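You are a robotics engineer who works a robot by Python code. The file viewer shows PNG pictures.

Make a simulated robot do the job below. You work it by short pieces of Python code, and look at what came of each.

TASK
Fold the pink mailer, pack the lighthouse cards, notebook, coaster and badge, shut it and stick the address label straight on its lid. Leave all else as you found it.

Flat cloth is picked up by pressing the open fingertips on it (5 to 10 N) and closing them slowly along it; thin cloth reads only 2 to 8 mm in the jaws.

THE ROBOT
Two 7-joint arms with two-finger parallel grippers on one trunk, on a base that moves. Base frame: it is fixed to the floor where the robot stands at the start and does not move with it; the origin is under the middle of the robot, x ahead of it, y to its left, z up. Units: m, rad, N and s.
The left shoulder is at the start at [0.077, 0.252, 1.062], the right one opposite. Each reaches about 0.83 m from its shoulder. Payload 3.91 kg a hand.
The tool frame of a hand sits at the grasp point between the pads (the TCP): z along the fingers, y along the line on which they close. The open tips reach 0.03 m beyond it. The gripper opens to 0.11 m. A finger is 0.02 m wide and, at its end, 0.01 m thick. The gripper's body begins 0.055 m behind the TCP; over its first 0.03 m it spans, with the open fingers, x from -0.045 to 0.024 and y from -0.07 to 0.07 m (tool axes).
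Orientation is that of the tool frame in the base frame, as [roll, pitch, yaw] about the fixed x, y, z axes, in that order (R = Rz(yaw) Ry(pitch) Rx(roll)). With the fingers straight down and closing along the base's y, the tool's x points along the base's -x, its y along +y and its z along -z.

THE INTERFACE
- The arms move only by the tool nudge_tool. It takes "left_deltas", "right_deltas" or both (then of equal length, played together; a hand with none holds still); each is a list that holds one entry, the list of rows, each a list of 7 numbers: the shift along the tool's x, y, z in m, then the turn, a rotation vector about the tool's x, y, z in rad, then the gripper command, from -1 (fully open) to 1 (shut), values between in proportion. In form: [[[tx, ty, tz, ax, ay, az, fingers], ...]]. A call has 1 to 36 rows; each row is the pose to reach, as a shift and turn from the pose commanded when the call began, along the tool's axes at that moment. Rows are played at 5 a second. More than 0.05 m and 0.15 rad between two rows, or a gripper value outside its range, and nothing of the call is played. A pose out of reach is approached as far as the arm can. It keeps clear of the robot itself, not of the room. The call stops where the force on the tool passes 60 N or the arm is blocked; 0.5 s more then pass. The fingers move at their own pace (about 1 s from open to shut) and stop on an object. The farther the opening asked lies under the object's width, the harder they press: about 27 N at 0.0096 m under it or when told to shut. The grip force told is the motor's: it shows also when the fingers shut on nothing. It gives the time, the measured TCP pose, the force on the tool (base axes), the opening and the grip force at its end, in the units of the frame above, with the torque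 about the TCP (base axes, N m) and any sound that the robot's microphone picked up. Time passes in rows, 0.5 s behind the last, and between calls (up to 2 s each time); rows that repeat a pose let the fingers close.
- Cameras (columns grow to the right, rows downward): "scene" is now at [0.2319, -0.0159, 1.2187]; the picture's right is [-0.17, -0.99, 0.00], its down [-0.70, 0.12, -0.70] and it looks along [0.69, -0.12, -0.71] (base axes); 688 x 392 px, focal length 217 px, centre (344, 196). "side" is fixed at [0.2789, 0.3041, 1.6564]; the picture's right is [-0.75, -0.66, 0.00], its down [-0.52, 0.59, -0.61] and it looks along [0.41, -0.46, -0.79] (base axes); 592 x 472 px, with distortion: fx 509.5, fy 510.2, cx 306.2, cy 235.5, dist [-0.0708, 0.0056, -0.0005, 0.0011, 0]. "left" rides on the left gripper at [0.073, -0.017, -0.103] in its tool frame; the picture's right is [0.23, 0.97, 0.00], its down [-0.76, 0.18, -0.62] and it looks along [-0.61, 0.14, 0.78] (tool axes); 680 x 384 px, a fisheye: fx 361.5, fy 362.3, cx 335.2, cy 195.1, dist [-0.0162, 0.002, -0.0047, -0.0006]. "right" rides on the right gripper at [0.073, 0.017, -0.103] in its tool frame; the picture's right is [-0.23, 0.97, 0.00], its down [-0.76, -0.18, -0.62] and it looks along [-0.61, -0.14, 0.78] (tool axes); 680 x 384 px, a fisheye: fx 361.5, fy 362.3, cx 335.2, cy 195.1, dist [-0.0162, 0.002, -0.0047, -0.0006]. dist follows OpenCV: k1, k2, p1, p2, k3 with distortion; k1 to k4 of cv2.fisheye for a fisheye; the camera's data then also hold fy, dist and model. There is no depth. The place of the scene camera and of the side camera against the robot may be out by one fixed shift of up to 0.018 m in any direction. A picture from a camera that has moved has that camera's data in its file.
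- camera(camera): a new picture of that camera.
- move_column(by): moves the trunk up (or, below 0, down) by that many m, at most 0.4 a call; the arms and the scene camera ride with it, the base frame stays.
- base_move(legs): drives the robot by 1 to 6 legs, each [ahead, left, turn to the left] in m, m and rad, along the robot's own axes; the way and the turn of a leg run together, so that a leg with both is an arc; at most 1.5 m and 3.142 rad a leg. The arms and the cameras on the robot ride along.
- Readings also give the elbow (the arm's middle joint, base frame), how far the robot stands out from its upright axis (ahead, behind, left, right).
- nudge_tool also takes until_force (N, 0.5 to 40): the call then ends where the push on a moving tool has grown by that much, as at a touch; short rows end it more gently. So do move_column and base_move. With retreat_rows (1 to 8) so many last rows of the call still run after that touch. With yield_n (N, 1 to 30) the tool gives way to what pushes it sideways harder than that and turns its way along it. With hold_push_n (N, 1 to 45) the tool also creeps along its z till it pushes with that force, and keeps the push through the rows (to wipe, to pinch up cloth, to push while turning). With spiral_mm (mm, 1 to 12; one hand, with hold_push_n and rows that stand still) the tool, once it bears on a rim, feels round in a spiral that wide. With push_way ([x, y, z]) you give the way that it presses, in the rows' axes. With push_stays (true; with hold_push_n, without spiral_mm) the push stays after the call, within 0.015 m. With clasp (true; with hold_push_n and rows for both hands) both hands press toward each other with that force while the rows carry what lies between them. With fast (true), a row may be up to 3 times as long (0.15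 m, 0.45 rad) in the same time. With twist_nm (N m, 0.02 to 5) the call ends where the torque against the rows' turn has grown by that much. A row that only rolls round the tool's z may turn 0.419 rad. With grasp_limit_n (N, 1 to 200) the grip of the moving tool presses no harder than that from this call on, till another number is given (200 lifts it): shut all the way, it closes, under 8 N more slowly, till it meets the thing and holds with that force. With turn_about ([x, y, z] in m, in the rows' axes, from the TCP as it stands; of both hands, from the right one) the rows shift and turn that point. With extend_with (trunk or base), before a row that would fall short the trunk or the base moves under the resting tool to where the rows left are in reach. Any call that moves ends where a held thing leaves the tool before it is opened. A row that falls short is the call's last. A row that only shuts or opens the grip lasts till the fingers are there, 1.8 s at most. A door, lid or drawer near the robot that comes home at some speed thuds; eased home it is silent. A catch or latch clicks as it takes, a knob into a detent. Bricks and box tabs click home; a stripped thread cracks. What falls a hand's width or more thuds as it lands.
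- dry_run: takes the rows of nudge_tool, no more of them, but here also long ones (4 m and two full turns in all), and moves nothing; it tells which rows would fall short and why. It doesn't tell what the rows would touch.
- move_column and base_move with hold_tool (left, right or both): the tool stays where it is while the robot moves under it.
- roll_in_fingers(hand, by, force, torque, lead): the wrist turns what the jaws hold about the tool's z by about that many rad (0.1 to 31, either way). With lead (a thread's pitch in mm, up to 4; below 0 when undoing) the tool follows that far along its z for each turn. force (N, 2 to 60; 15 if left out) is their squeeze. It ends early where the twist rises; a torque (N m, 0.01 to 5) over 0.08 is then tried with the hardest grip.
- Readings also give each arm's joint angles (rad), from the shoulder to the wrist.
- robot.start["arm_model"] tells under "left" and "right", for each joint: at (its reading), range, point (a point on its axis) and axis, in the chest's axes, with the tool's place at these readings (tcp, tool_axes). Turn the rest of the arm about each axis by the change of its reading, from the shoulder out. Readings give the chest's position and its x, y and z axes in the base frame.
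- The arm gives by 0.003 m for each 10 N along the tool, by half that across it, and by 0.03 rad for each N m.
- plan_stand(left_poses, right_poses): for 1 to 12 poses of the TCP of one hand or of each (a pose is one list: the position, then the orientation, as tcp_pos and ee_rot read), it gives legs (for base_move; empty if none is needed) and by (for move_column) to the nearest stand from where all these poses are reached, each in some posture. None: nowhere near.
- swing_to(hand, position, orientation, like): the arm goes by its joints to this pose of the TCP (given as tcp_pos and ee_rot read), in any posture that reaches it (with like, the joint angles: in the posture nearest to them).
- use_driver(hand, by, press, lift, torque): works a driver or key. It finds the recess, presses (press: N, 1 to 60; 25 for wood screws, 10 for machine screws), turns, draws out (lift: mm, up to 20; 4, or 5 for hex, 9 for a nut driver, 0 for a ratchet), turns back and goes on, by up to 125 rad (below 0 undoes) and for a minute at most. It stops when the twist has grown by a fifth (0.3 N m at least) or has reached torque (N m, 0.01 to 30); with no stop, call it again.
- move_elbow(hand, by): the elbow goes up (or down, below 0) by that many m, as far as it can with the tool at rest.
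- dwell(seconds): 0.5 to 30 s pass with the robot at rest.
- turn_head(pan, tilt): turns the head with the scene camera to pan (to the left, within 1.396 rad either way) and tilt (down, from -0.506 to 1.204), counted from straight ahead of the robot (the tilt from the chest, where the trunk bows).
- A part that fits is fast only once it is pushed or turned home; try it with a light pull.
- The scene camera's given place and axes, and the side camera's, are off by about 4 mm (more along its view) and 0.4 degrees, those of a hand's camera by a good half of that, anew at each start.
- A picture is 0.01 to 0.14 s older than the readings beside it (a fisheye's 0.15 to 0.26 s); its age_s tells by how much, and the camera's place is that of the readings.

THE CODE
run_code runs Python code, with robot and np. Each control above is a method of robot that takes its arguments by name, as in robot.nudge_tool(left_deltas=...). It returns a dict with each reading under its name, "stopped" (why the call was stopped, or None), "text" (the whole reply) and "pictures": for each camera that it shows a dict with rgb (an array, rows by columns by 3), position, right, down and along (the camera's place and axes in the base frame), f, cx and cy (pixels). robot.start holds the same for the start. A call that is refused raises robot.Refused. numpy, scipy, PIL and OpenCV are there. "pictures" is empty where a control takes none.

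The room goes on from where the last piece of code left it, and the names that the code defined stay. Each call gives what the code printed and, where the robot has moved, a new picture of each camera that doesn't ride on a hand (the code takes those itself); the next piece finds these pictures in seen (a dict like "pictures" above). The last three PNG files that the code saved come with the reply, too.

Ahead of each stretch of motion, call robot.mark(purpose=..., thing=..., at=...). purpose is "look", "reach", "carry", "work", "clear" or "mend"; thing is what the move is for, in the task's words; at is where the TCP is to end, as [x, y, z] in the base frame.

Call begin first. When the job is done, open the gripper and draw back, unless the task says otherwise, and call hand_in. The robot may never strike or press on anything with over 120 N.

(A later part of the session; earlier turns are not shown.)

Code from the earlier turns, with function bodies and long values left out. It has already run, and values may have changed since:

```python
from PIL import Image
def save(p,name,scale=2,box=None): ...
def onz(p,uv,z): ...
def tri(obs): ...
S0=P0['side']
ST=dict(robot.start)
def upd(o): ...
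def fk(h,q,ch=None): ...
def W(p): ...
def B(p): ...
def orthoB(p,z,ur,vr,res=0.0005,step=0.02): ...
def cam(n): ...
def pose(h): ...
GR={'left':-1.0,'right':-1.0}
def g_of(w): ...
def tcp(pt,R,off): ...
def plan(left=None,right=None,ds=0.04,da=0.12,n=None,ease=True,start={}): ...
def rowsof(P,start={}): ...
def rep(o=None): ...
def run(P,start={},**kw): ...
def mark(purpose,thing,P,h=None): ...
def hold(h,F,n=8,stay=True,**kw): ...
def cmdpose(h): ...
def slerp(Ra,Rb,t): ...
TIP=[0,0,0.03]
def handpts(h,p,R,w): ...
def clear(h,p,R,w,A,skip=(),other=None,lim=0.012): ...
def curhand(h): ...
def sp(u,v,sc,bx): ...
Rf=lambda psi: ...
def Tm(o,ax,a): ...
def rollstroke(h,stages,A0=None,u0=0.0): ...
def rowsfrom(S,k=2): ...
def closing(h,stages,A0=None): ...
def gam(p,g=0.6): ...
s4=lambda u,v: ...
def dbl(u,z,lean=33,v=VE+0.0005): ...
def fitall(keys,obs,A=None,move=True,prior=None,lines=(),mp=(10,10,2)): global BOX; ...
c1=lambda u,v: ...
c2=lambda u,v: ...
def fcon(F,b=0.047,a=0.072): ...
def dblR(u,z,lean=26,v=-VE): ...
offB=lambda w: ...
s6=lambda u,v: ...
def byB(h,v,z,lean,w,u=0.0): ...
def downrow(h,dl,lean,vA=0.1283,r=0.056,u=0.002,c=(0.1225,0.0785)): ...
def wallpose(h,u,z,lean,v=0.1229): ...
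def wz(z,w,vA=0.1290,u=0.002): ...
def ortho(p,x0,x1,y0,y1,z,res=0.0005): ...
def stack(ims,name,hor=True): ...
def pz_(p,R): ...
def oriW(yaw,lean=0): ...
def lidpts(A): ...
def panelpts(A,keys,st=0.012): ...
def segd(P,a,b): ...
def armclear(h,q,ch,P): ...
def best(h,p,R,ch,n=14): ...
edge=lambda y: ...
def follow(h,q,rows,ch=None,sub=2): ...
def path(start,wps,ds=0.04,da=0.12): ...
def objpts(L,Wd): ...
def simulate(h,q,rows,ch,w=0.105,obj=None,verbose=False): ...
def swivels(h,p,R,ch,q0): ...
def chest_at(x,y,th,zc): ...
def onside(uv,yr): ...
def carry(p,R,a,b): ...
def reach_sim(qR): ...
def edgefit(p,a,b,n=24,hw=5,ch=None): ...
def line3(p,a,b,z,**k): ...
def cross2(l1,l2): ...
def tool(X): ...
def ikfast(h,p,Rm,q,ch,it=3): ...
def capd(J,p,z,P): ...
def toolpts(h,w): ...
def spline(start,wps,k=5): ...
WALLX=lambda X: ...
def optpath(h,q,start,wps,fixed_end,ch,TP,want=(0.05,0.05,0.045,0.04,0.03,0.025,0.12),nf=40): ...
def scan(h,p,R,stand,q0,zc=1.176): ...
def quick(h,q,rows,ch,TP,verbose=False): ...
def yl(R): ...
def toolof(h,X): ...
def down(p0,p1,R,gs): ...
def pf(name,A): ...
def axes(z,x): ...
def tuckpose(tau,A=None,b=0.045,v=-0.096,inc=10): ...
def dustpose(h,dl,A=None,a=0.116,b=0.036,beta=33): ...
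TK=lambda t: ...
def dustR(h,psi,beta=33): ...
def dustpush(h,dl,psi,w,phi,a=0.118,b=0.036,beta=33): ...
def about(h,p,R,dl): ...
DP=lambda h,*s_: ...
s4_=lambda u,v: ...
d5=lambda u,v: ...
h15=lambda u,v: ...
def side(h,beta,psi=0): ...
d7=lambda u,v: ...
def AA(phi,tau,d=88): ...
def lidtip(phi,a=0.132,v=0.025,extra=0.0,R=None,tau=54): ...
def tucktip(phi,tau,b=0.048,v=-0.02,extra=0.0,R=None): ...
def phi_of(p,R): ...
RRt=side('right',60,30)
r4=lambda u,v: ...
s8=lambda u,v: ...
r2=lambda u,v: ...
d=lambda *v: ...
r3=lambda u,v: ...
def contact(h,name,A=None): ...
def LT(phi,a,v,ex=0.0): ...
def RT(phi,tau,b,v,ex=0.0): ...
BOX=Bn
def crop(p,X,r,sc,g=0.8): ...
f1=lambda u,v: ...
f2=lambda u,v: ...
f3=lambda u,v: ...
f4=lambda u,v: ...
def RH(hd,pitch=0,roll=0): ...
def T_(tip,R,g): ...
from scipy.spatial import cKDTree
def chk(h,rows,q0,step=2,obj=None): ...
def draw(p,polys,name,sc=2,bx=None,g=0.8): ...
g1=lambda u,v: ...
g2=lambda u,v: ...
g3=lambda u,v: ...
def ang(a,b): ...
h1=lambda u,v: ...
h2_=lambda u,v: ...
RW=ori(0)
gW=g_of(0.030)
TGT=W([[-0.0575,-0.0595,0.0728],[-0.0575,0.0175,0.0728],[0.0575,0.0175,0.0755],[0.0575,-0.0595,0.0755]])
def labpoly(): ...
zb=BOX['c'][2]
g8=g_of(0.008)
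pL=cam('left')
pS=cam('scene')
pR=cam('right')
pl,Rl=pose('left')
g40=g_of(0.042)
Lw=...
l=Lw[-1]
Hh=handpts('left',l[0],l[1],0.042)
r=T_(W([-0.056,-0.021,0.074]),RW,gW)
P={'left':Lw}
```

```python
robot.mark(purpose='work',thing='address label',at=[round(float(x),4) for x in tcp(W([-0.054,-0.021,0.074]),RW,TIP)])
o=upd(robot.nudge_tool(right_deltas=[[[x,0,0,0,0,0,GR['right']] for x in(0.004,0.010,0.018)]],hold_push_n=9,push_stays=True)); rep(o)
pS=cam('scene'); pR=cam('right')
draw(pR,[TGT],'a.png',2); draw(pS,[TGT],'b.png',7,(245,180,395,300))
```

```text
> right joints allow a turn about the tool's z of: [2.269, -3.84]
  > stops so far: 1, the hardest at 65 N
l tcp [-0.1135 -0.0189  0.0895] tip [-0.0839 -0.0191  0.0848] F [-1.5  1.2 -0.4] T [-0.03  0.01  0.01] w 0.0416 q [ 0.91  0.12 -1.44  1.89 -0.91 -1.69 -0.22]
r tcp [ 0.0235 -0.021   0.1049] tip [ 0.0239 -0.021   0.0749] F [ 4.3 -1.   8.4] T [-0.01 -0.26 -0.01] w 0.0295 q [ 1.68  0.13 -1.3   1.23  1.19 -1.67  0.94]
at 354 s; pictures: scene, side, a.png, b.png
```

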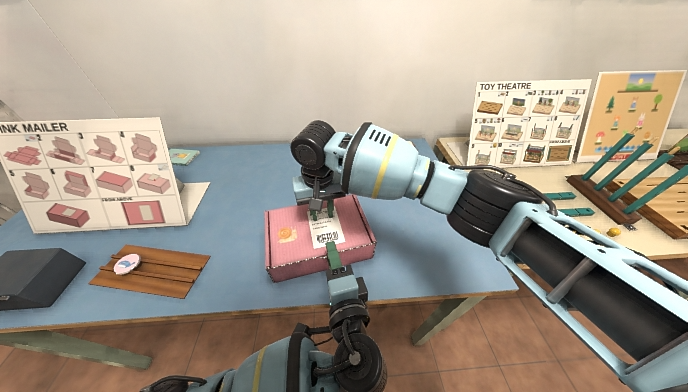

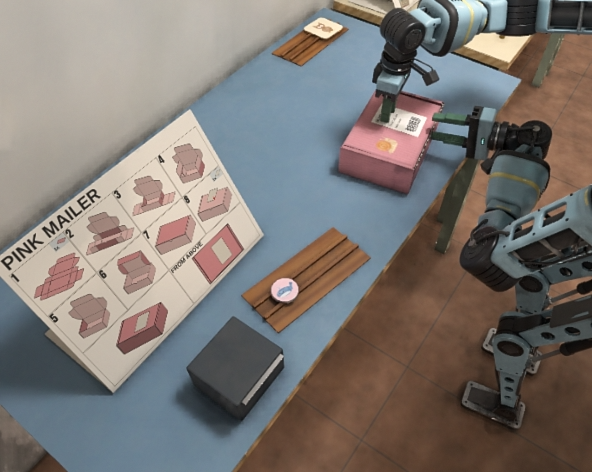

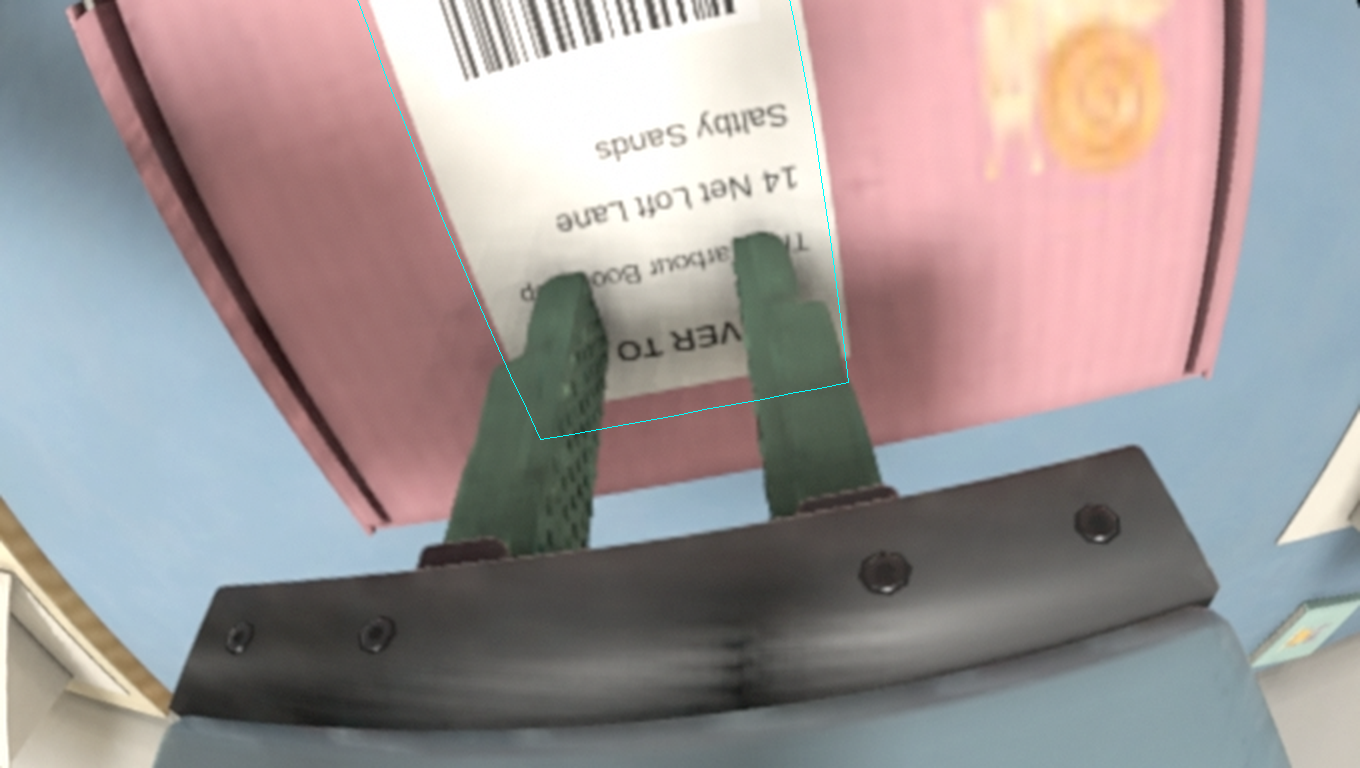

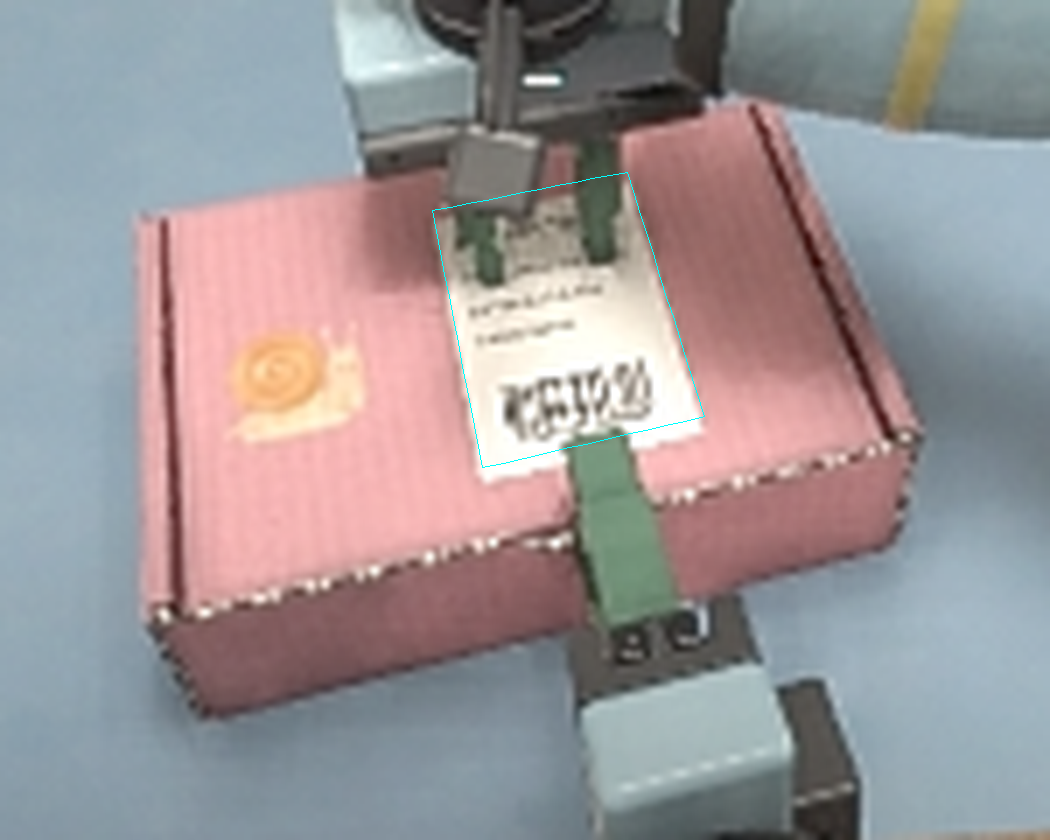

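```python
im1=orthoB(gam(pR,1.0),0.0745,(-0.04,0.10),(-0.13,0.13),0.00022,0.02); im1.save('a.png')
a_=B(onz(pR,[r2(620,402),r2(738,376),r2(1103,95)],zb+0.0745)); print(a_.round(4), B(onz(pR,[r2(392,527),r2(1185,376)],zb+0.0765)).round(4))
```

```text
[[ 0.0511 -0.0368  0.0745]
 [ 0.05   -0.0079  0.0745]
 [-0.005   0.0813  0.0745]] [[ 0.08   -0.1164  0.0765]
 [ 0.0782  0.1179  0.0765]]
at 354 s; pictures: a.png
```

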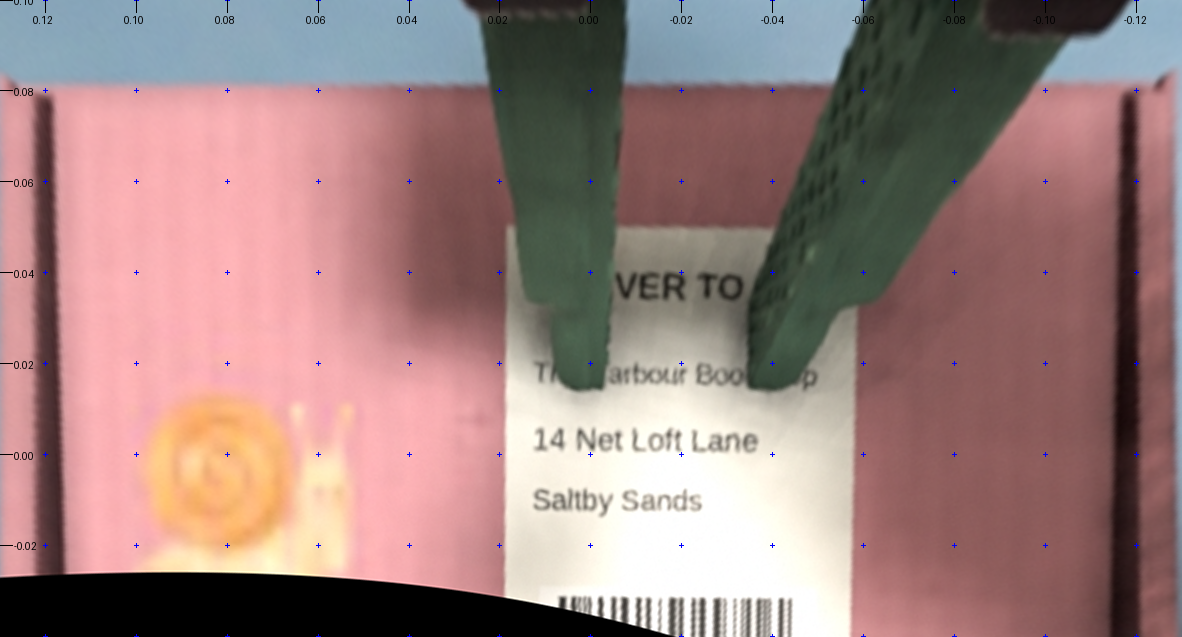

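```python
xs=[0.006,0.015,0.025,0.035,0.045,0.055,0.065,0.074,0.081,0.085]
o=upd(robot.nudge_tool(right_deltas=[[[x,0,0.018*x,0,0,0,GR['right']] for x in xs]],hold_push_n=9)); rep(o)
pS=cam('scene'); pR=cam('right'); pL=cam('left')
draw(pR,[TGT],'a.png',2); draw(pS,[TGT],'b.png',7,(245,180,395,300)); save(gam(pL,0.8),'c.png',2)
```

```text
> right joints allow a turn about the tool's z of: [1.92, -4.189]
  > stops so far: 1, the hardest at 65 N
l tcp [-0.1145 -0.018   0.091 ] tip [-0.0849 -0.0181  0.0862] F [-3.4 -0.4 -0.3] T [ 0.01  0.06 -0.02] w 0.0416 q [ 0.91  0.12 -1.44  1.89 -0.91 -1.69 -0.22]
r tcp [-0.063  -0.0205  0.103 ] tip [-0.0629 -0.0205  0.073 ] F [5.2 1.1 8.1] T [ 0.02 -0.2  -0.04] w 0.0295 q [ 1.59  0.25 -1.29  1.64  1.19 -1.76  1.2 ]
at 356 s; pictures: scene, side, a.png, b.png, c.png
```

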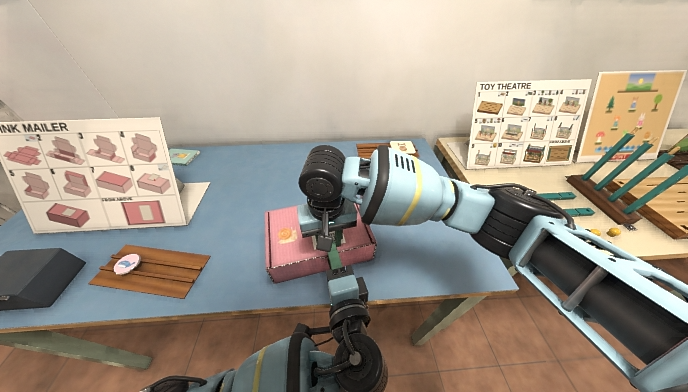

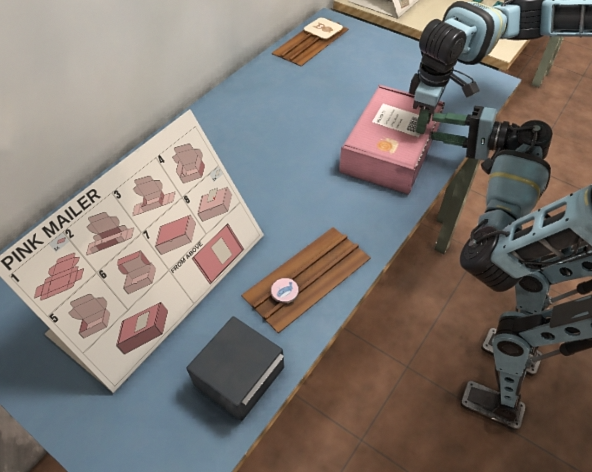

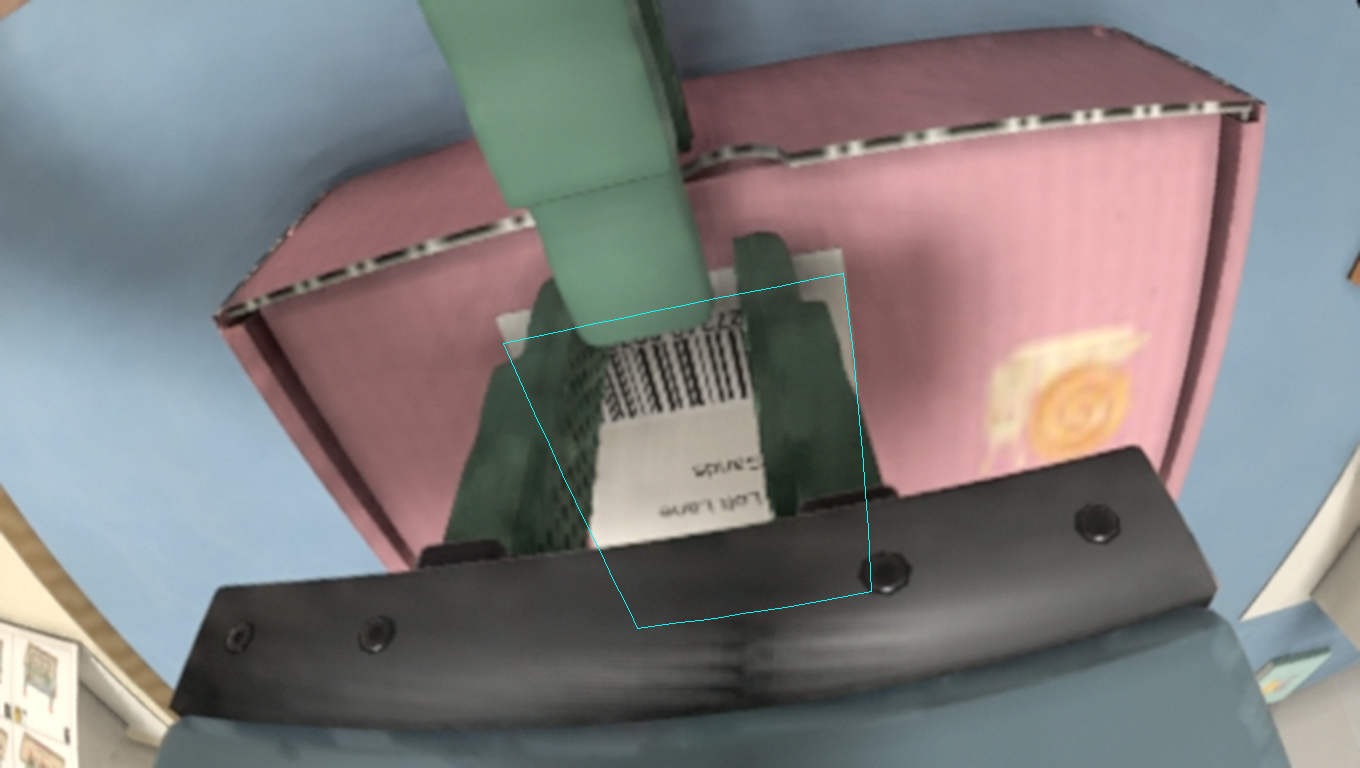

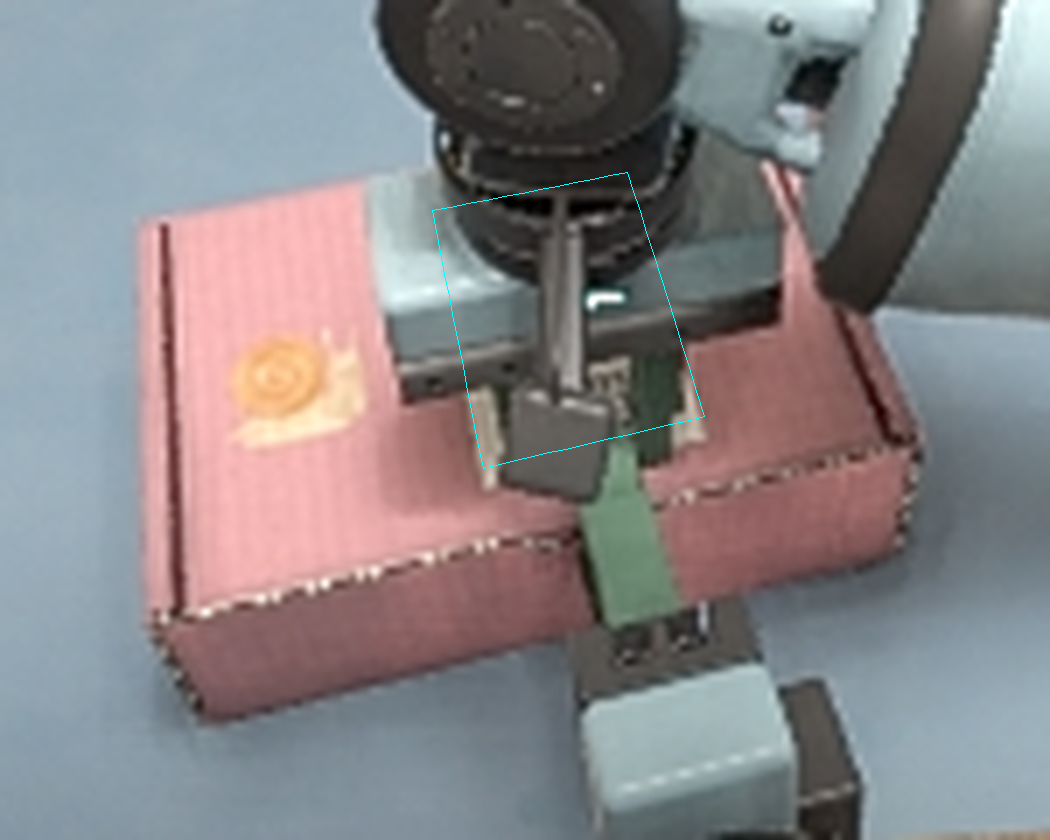

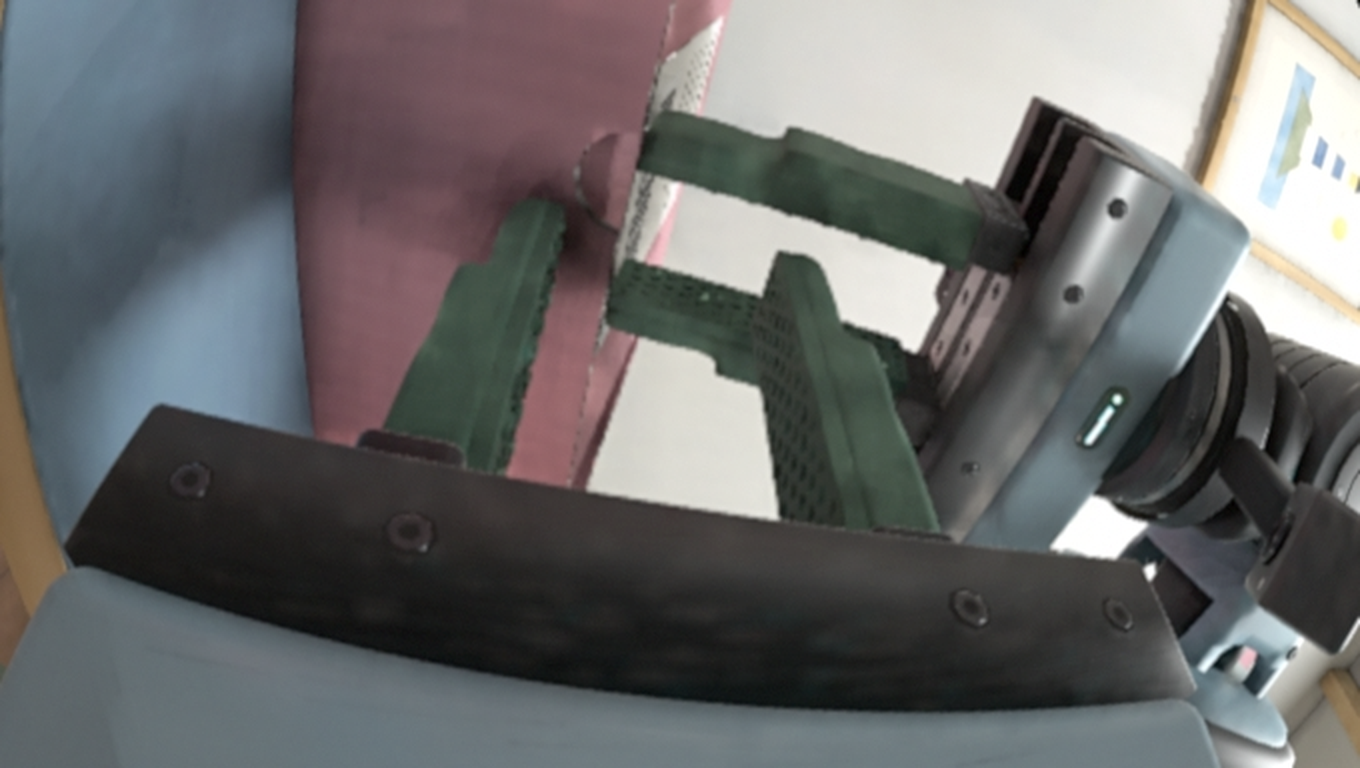

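```python
pr,Rr=cmdpose('right'); pl,Rl=cmdpose('left')
Rf=slerp(RW,RRt,0.6)
WR=[T_(W([-0.060,-0.021,0.084]),RW,gW),T_(W([-0.055,-0.025,0.125]),RW,gW),T_(W([-0.07,-0.085,0.175]),slerp(RW,RRt,0.25),g_of(0.07)),T_(W([-0.095,-0.165,0.195]),Rf,-1.0)]
RLf=RH(np.degrees(BOX['a'])-3,12)
WL=[T_(W([-0.097,-0.018,0.087]),Rl,g40),T_(W([-0.125,0.000,0.105]),Rl,g40),T_(W([-0.145,0.07,0.145]),slerp(Rl,RLf,0.5),g_of(0.07)),T_(W([-0.15,0.15,0.175]),RLf,-1.0)]
st={'left':(pl,Rl),'right':(pr,Rr)}
P=plan(WL,WR,0.03,0.1,start=st); print(len(P['left']))
print([int(1000*cKDTree(np.vstack([v[::3] for v in handpts('left',l[0],l[1],(1-l[2])*0.055).values()])).query(np.vstack([v[::3] for v in handpts('right',r[0],r[1],(1-r[2])*0.055).values()]))[0].min()) for l,r in zip(P['left'],P['right'])])
chk('left',P['left'],np.array(ST['left_joint angles']),step=2); qe=chk('right',P['right'],np.array(ST['right_joint angles']),step=2); print(fk('right',qe)[2].round(2))
t=robot.dry_run(**rowsof(P,st))['text']; print(t)
```

```text
9
[27, 47, 55, 74, 106, 143, 180, 215, 240]
0 [ 0.65  -0.567  0.893] [ 0.89  0.12 -1.47  1.94 -0.94 -1.73 -0.25] 0.0 {'box': 18} zmin 0.853
2 [ 0.615 -0.547  0.916] [ 0.87  0.18 -1.5   2.12 -0.98 -1.81 -0.33] 0.0 {'box': 47} zmin 0.877
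4 [ 0.588 -0.506  0.943] [ 0.87  0.31 -1.49  2.34 -0.97 -1.86 -0.41] 0.0 {} zmin 0.901
6 [ 0.569 -0.46   0.964] [ 0.85  0.44 -1.47  2.49 -0.96 -1.86 -0.44] 0.0055 {} zmin 0.909
8 [ 0.555 -0.424  0.978] [ 0.77  0.5  -1.4   2.49 -1.05 -1.79 -0.44] 0.0284 {} zmin 0.915
0 [ 0.692 -0.561  0.893] [ 1.61  0.25 -1.27  1.64  1.22 -1.79  1.2 ] 0.0 {'box': 10} zmin 0.893
2 [ 0.698 -0.578  0.941] [ 1.67  0.3  -1.21  1.71  1.28 -1.84  1.15] 0.0 {'box': 56} zmin 0.94
4 [ 0.701 -0.627  0.979] [ 1.69  0.49 -1.13  1.92  1.33 -1.82  0.98] 0.0 {} zmin 0.976
6 [ 0.701 -0.673  0.99 ] [ 1.65  0.68 -1.06  2.07  1.35 -1.74  0.76] 0.0 {} zmin 0.984
8 [ 0.7   -0.709  0.998] [ 1.6   0.84 -0.99  2.16  1.4  -1.65  0.55] 0.0 {} zmin 0.991
[[ 0.31 -0.8   1.17]
 [ 0.33 -0.87  1.17]
 [ 0.4  -0.93  1.14]
 [ 0.6  -1.05  1.09]
 [ 0.64 -0.96  1.13]
 [ 0.67 -0.77  1.21]
 [ 0.67 -0.75  1.15]]
left hand would fall short: row 8, 9 (row 8: joint 4 at its end (1 is at the shoulder); short by 0.025 m and 0.017 rad; the last pose is in reach with the trunk moved by 0.05 m; with extend_with the robot looks for a place from which the rows are in reach)
at 356 s; pictures: scene, side
```

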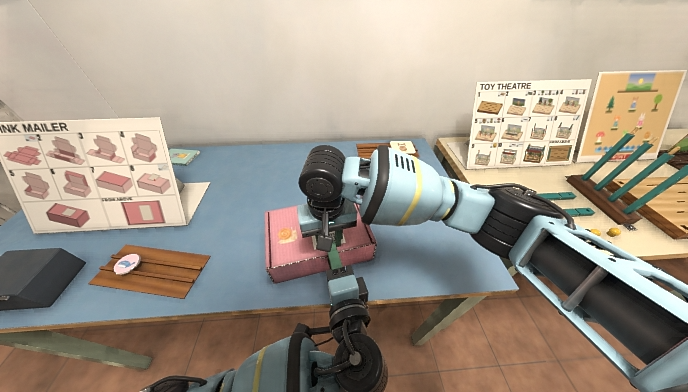

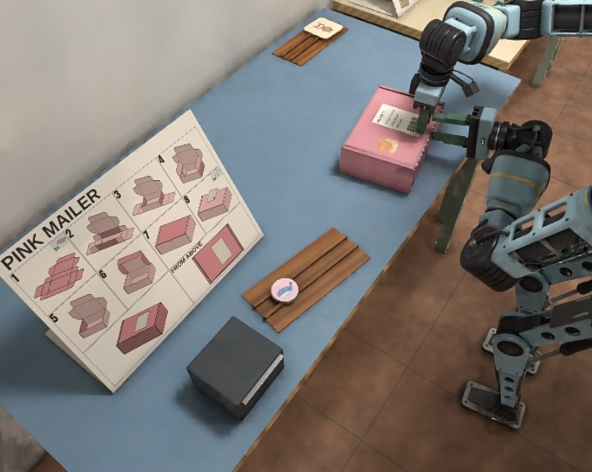

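```python
RLf=RH(6,12)
WL=[T_(W([-0.097,-0.018,0.087]),Rl,g40),T_(W([-0.118,0.000,0.11]),Rl,g40),T_(W([-0.112,0.09,0.155]),slerp(Rl,RLf,0.5),g_of(0.07)),T_(W([-0.07,0.22,0.18]),RLf,-1.0)]
P=plan(WL,WR,0.03,0.1,start=st); print(len(P['left']))
chk('left',P['left'],np.array(ST['left_joint angles']),step=2)
t=robot.dry_run(**rowsof(P,st))['text']; print(t)
if 'every row' in t:
    mark('clear','pink mailer',P,'right')
    run(P,st)
    pS=cam('scene'); pR=cam('right'); pD=cam('side')
    save(gam(pR,0.8),'a.png',2); save(gam(pS,0.9),'b.png',8,(250,185,390,290)); save(gam(pD,0.8),'c.png',8,(328,75,458,205))
```

```text
10
0 [ 0.649 -0.566  0.896] [ 0.89  0.12 -1.47  1.95 -0.94 -1.74 -0.26] 0.0 {'box': 19} zmin 0.856
2 [ 0.623 -0.532  0.927] [ 0.89  0.24 -1.46  2.18 -0.92 -1.78 -0.35] 0.0 {'box': 37} zmin 0.888
4 [ 0.61  -0.475  0.956] [ 0.92  0.45 -1.41  2.42 -0.82 -1.74 -0.39] 0.0 {'box': 44} zmin 0.912
6 [ 0.609 -0.411  0.969] [ 0.92  0.68 -1.33  2.49 -0.73 -1.59 -0.3 ] 0.014 {'box': 40} zmin 0.916
8 [ 0.61  -0.355  0.979] [ 0.92  0.94 -1.25  2.49 -0.66 -1.36 -0.13] 0.0291 {} zmin 0.919
9 [ 0.61  -0.333  0.983] [ 0.94  1.07 -1.23  2.49 -0.63 -1.24 -0.04] 0.0314 {} zmin 0.92
left hand would fall short: row 7, 8, 9, 10 (row 7: joint 4 at its end (1 is at the shoulder); short by 0.023 m and 0.017 rad; the last pose is in reach with the trunk moved by 0.05 m; with extend_with the robot looks for a place from which the rows are in reach)
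at 356 s; pictures: scene, side
```

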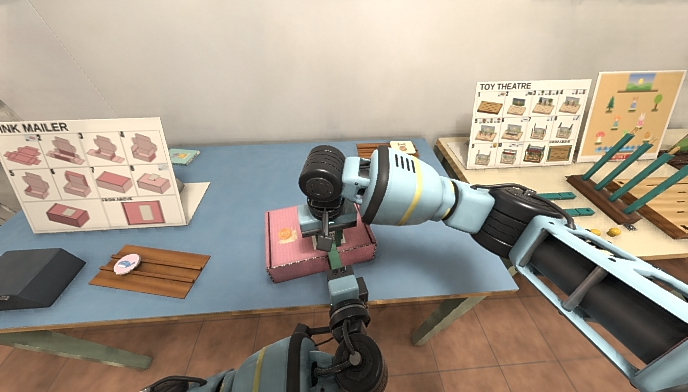

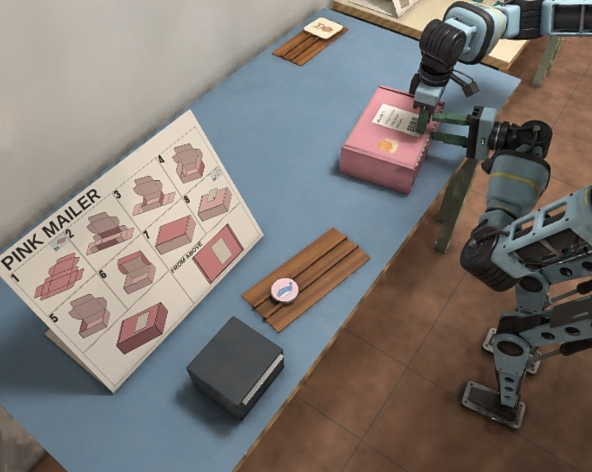

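```python
RLf=RH(8,0)
WL=[T_(W([-0.099,-0.018,0.087]),Rl,g40),T_(W([-0.116,0.005,0.098]),slerp(Rl,RLf,0.1),g40),T_(W([-0.110,0.10,0.125]),slerp(Rl,RLf,0.55),g_of(0.055)),T_(W([-0.095,0.17,0.14]),slerp(Rl,RLf,0.8),g_of(0.08)),T_(W([-0.06,0.25,0.145]),RLf,-1.0)]
P=plan(WL,WR,0.032,0.1,start=st); print(len(P['left']))
chk('left',P['left'],np.array(ST['left_joint angles']),step=1)
t=robot.dry_run(**rowsof(P,st))['text']; print(t)
if 'every row' in t:
    mark('clear','pink mailer',P,'right')
    run(P,st)
    pS=cam('scene'); pR=cam('right'); pD=cam('side')
    save(gam(pR,0.8),'a.png',2); save(gam(pS,0.9),'b.png',8,(250,185,390,290)); save(gam(pD,0.8),'c.png',8,(328,75,458,205))
```

```text
10
0 [ 0.647 -0.565  0.893] [ 0.89  0.13 -1.47  1.95 -0.94 -1.73 -0.25] 0.0 {'box': 20} zmin 0.853
1 [ 0.629 -0.547  0.903] [ 0.88  0.2  -1.5   2.06 -0.97 -1.75 -0.27] 0.0 {'box': 32} zmin 0.861
2 [ 0.622 -0.518  0.911] [ 0.88  0.31 -1.5   2.16 -0.98 -1.72 -0.26] 0.0 {'box': 30} zmin 0.868
3 [ 0.614 -0.486  0.921] [ 0.89  0.43 -1.5   2.26 -0.98 -1.69 -0.24] 0.0 {'box': 28} zmin 0.875
4 [ 0.607 -0.452  0.93 ] [ 0.9   0.57 -1.5   2.35 -0.98 -1.64 -0.2 ] 0.0 {'box': 26} zmin 0.882
5 [ 0.604 -0.418  0.937] [ 0.91  0.71 -1.49  2.41 -0.96 -1.58 -0.14] 0.0 {'box': 21} zmin 0.887
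6 [ 0.602 -0.384  0.944] [ 0.92  0.85 -1.48  2.45 -0.96 -1.5  -0.06] 0.0 {'box': 40} zmin 0.89
7 [ 0.605 -0.353  0.945] [ 0.94  0.97 -1.46  2.45 -0.94 -1.42  0.04] 0.0 {} zmin 0.885
8 [ 0.608 -0.325  0.947] [ 0.95  1.08 -1.45  2.45 -0.94 -1.34  0.13] 0.0 {} zmin 0.881
9 [ 0.611 -0.302  0.948] [ 0.96  1.16 -1.44  2.43 -0.94 -1.28  0.21] 0.0 {} zmin 0.877
every row is in reach
  > left joints allow a turn about the tool's z of: [3.316, -4.887]
  > right joints allow a turn about the tool's z of: [2.443, -3.491]
  > stops so far: 1, the hardest at 65 N
l tcp [-0.0916  0.2541  0.1439] tip [-0.0619  0.2495  0.1439] F [ 0.1 -0.4 -0.5] T [-0.02  0.01  0.01] w 0.1098 q [ 0.9   1.14 -1.38  2.42 -0.95 -1.27  0.2 ]
r tcp [-0.0984 -0.1714  0.2248] tip [-0.0918 -0.1649  0.1963] F [0.6 1.1 0.2] T [-0.03 -0.02  0.03] w 0.1101 q [ 1.73  0.87 -1.13  2.13  1.45 -1.56  0.55]
at 359 s; pictures: scene, side, a.png, b.png, c.png
```

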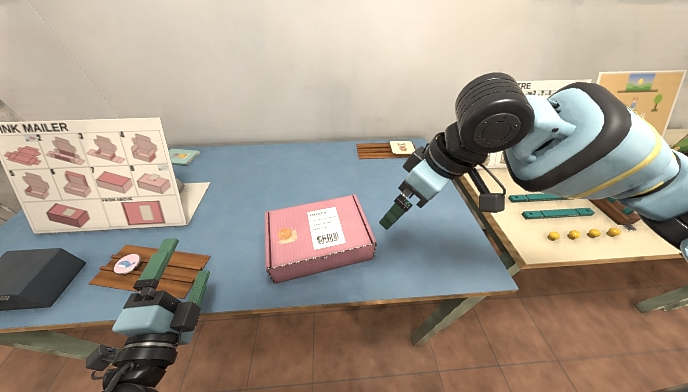

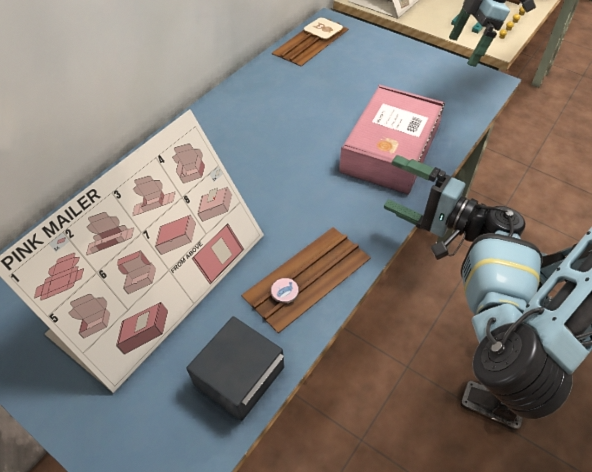

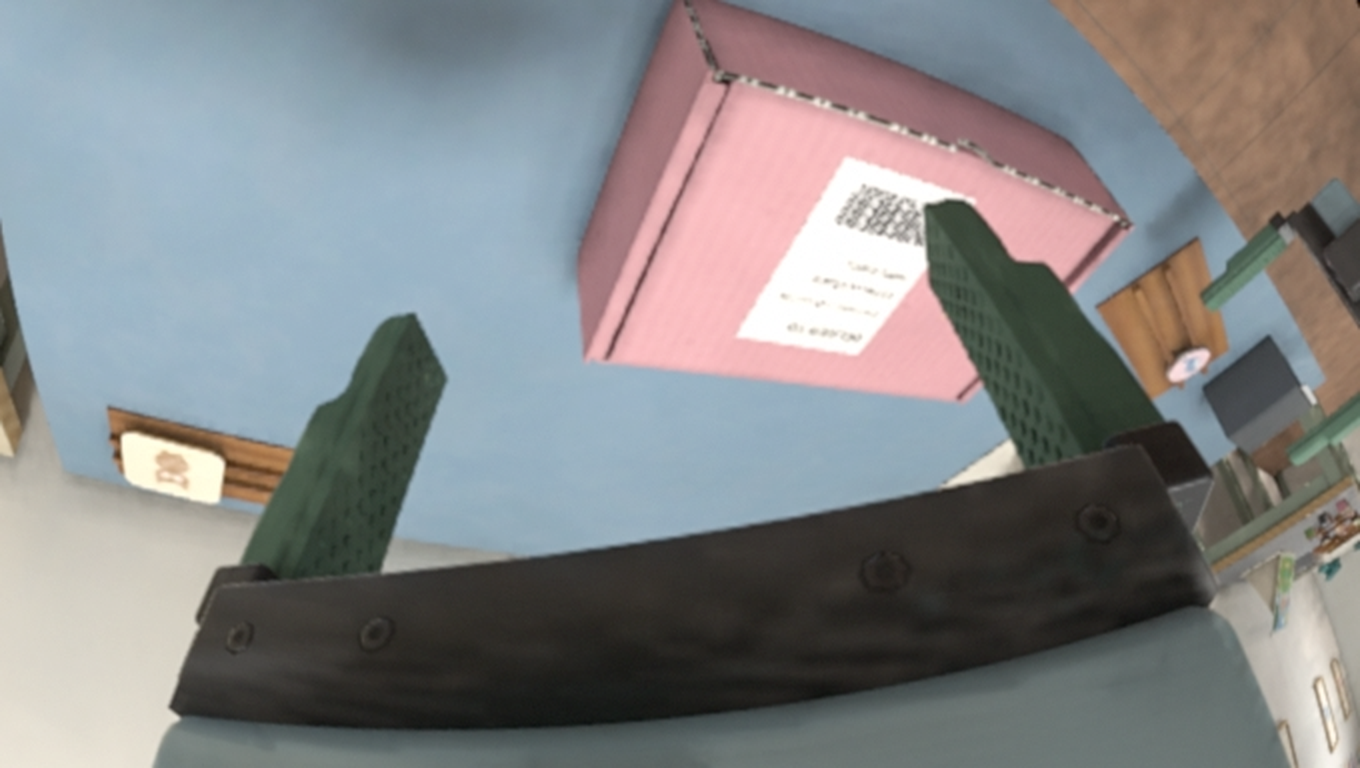

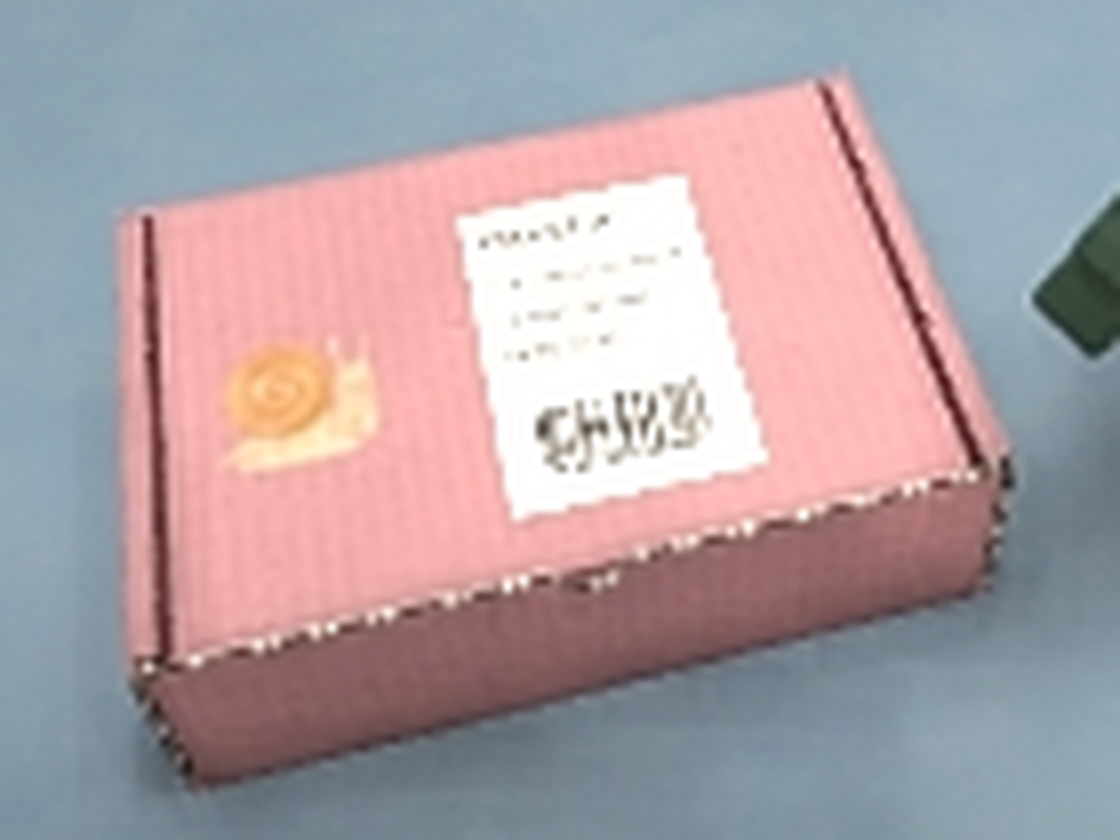

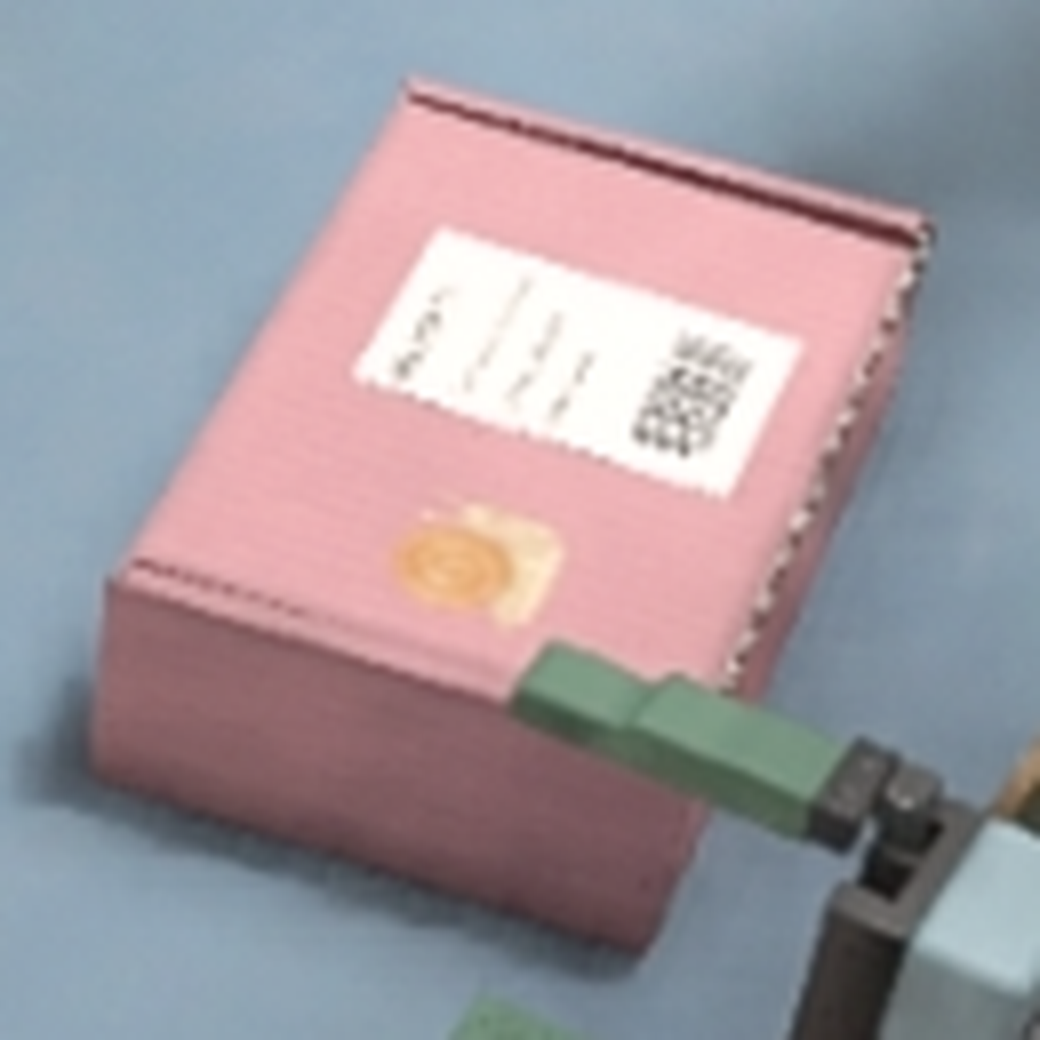

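```python
g1=lambda u,v:(pD,sp(u,v,8,(328,75))); g2=lambda u,v:(pS,sp(u,v,8,(250,185))); g3=lambda u,v:(pR,r2(u,v))
Q={}
for k,o_ in dict(TL=[g1(352,378),g2(458,216),g3(857,355)],TR=[g1(440,228),g2(688,175),g3(736,338)],BR=[g1(804,342),g2(768,461),g3(845,157)],BL=[g1(730,499),g2(513,523)],
                 snail=[g1(450,568),g2(276,392)],bBR=[g1(408,77),g2(848,74),g3(585,357)],bFR=[g1(932,222),g2(1012,458),g3(712,72)],bBL=[g1(106,582),g2(117,216),g3(957,403)]).items():
    X,e=tri(o_); Q[k]=X; print(k,B(X).round(4),e)
print('label edges',ang(Q['BL'],Q['TL']),ang(Q['BR'],Q['TR']),ang(Q['TR'],Q['TL'])-90,ang(Q['BR'],Q['BL'])-90,'box edges',ang(Q['bFR'],Q['bBR']),ang(Q['bBR'],Q['bBL'])-90)
stack([Image.fromarray(S0['rgb']),Image.fromarray(pD['rgb'])],'a.png')
stack([orthoB(gam(p,1.0),0.0745,(-0.11,0.11),(-0.15,0.15),0.0005,0.02) for p in(pS,pR)],'b.png')
```

```text
TL [0.0492 0.0174 0.0767] [0.0007, 0.0007, 0.0001]
TR [ 0.0476 -0.0596  0.0774] [0.0009, 0.0014, 0.0011]
BR [-0.0663 -0.0579  0.0736] [0.0005, 0.0001, 0.0005]
BL [-0.0665  0.0187  0.073 ] [0.0001, 0.0001]
snail [-0.0034  0.0814  0.0743] [0.0001, 0.0001]
bBR [ 0.0814 -0.1284  0.075 ] [0.001, 0.0002, 0.001]
bFR [-0.0868 -0.1271  0.0761] [0.0007, 0.001, 0.0003]
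bBL [0.083  0.1264 0.0736] [0.0009, 0.0015, 0.0015]
label edges -0.6374346618586101 -0.8575905706846525 -1.158409098148823 0.14121193048652003 box edges -0.44556102371382433 -0.38034146791635237
at 359 s; pictures: a.png, b.png
```

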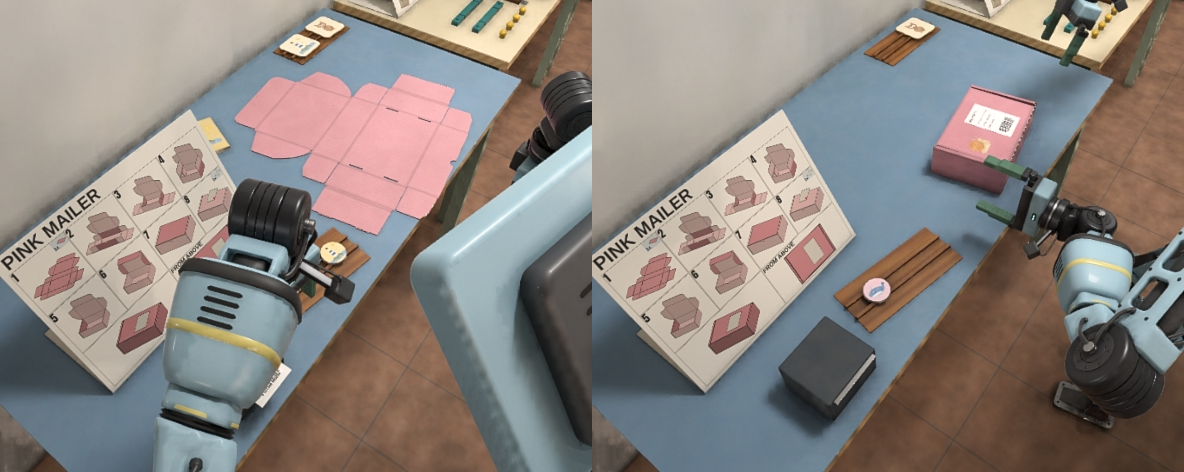

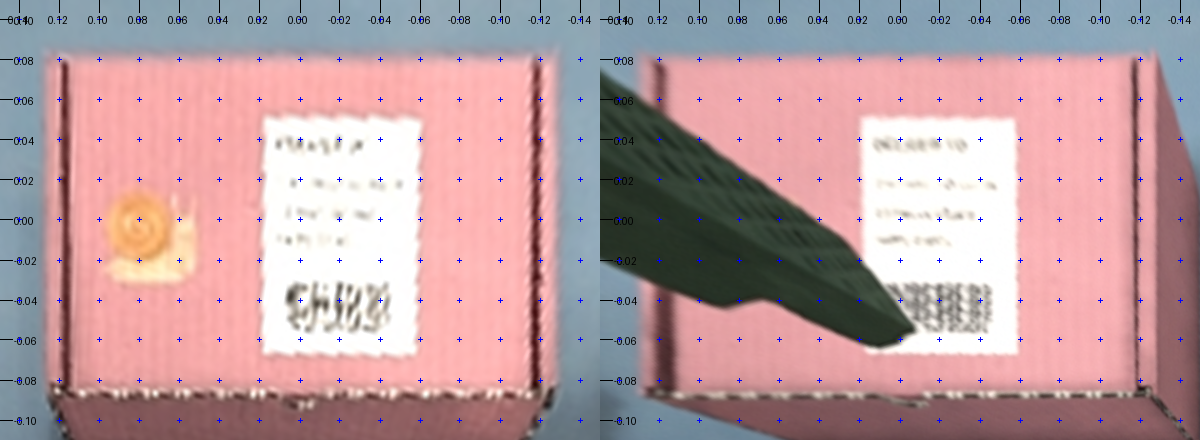

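Request:
hand_in()

```text
Handed in.
```

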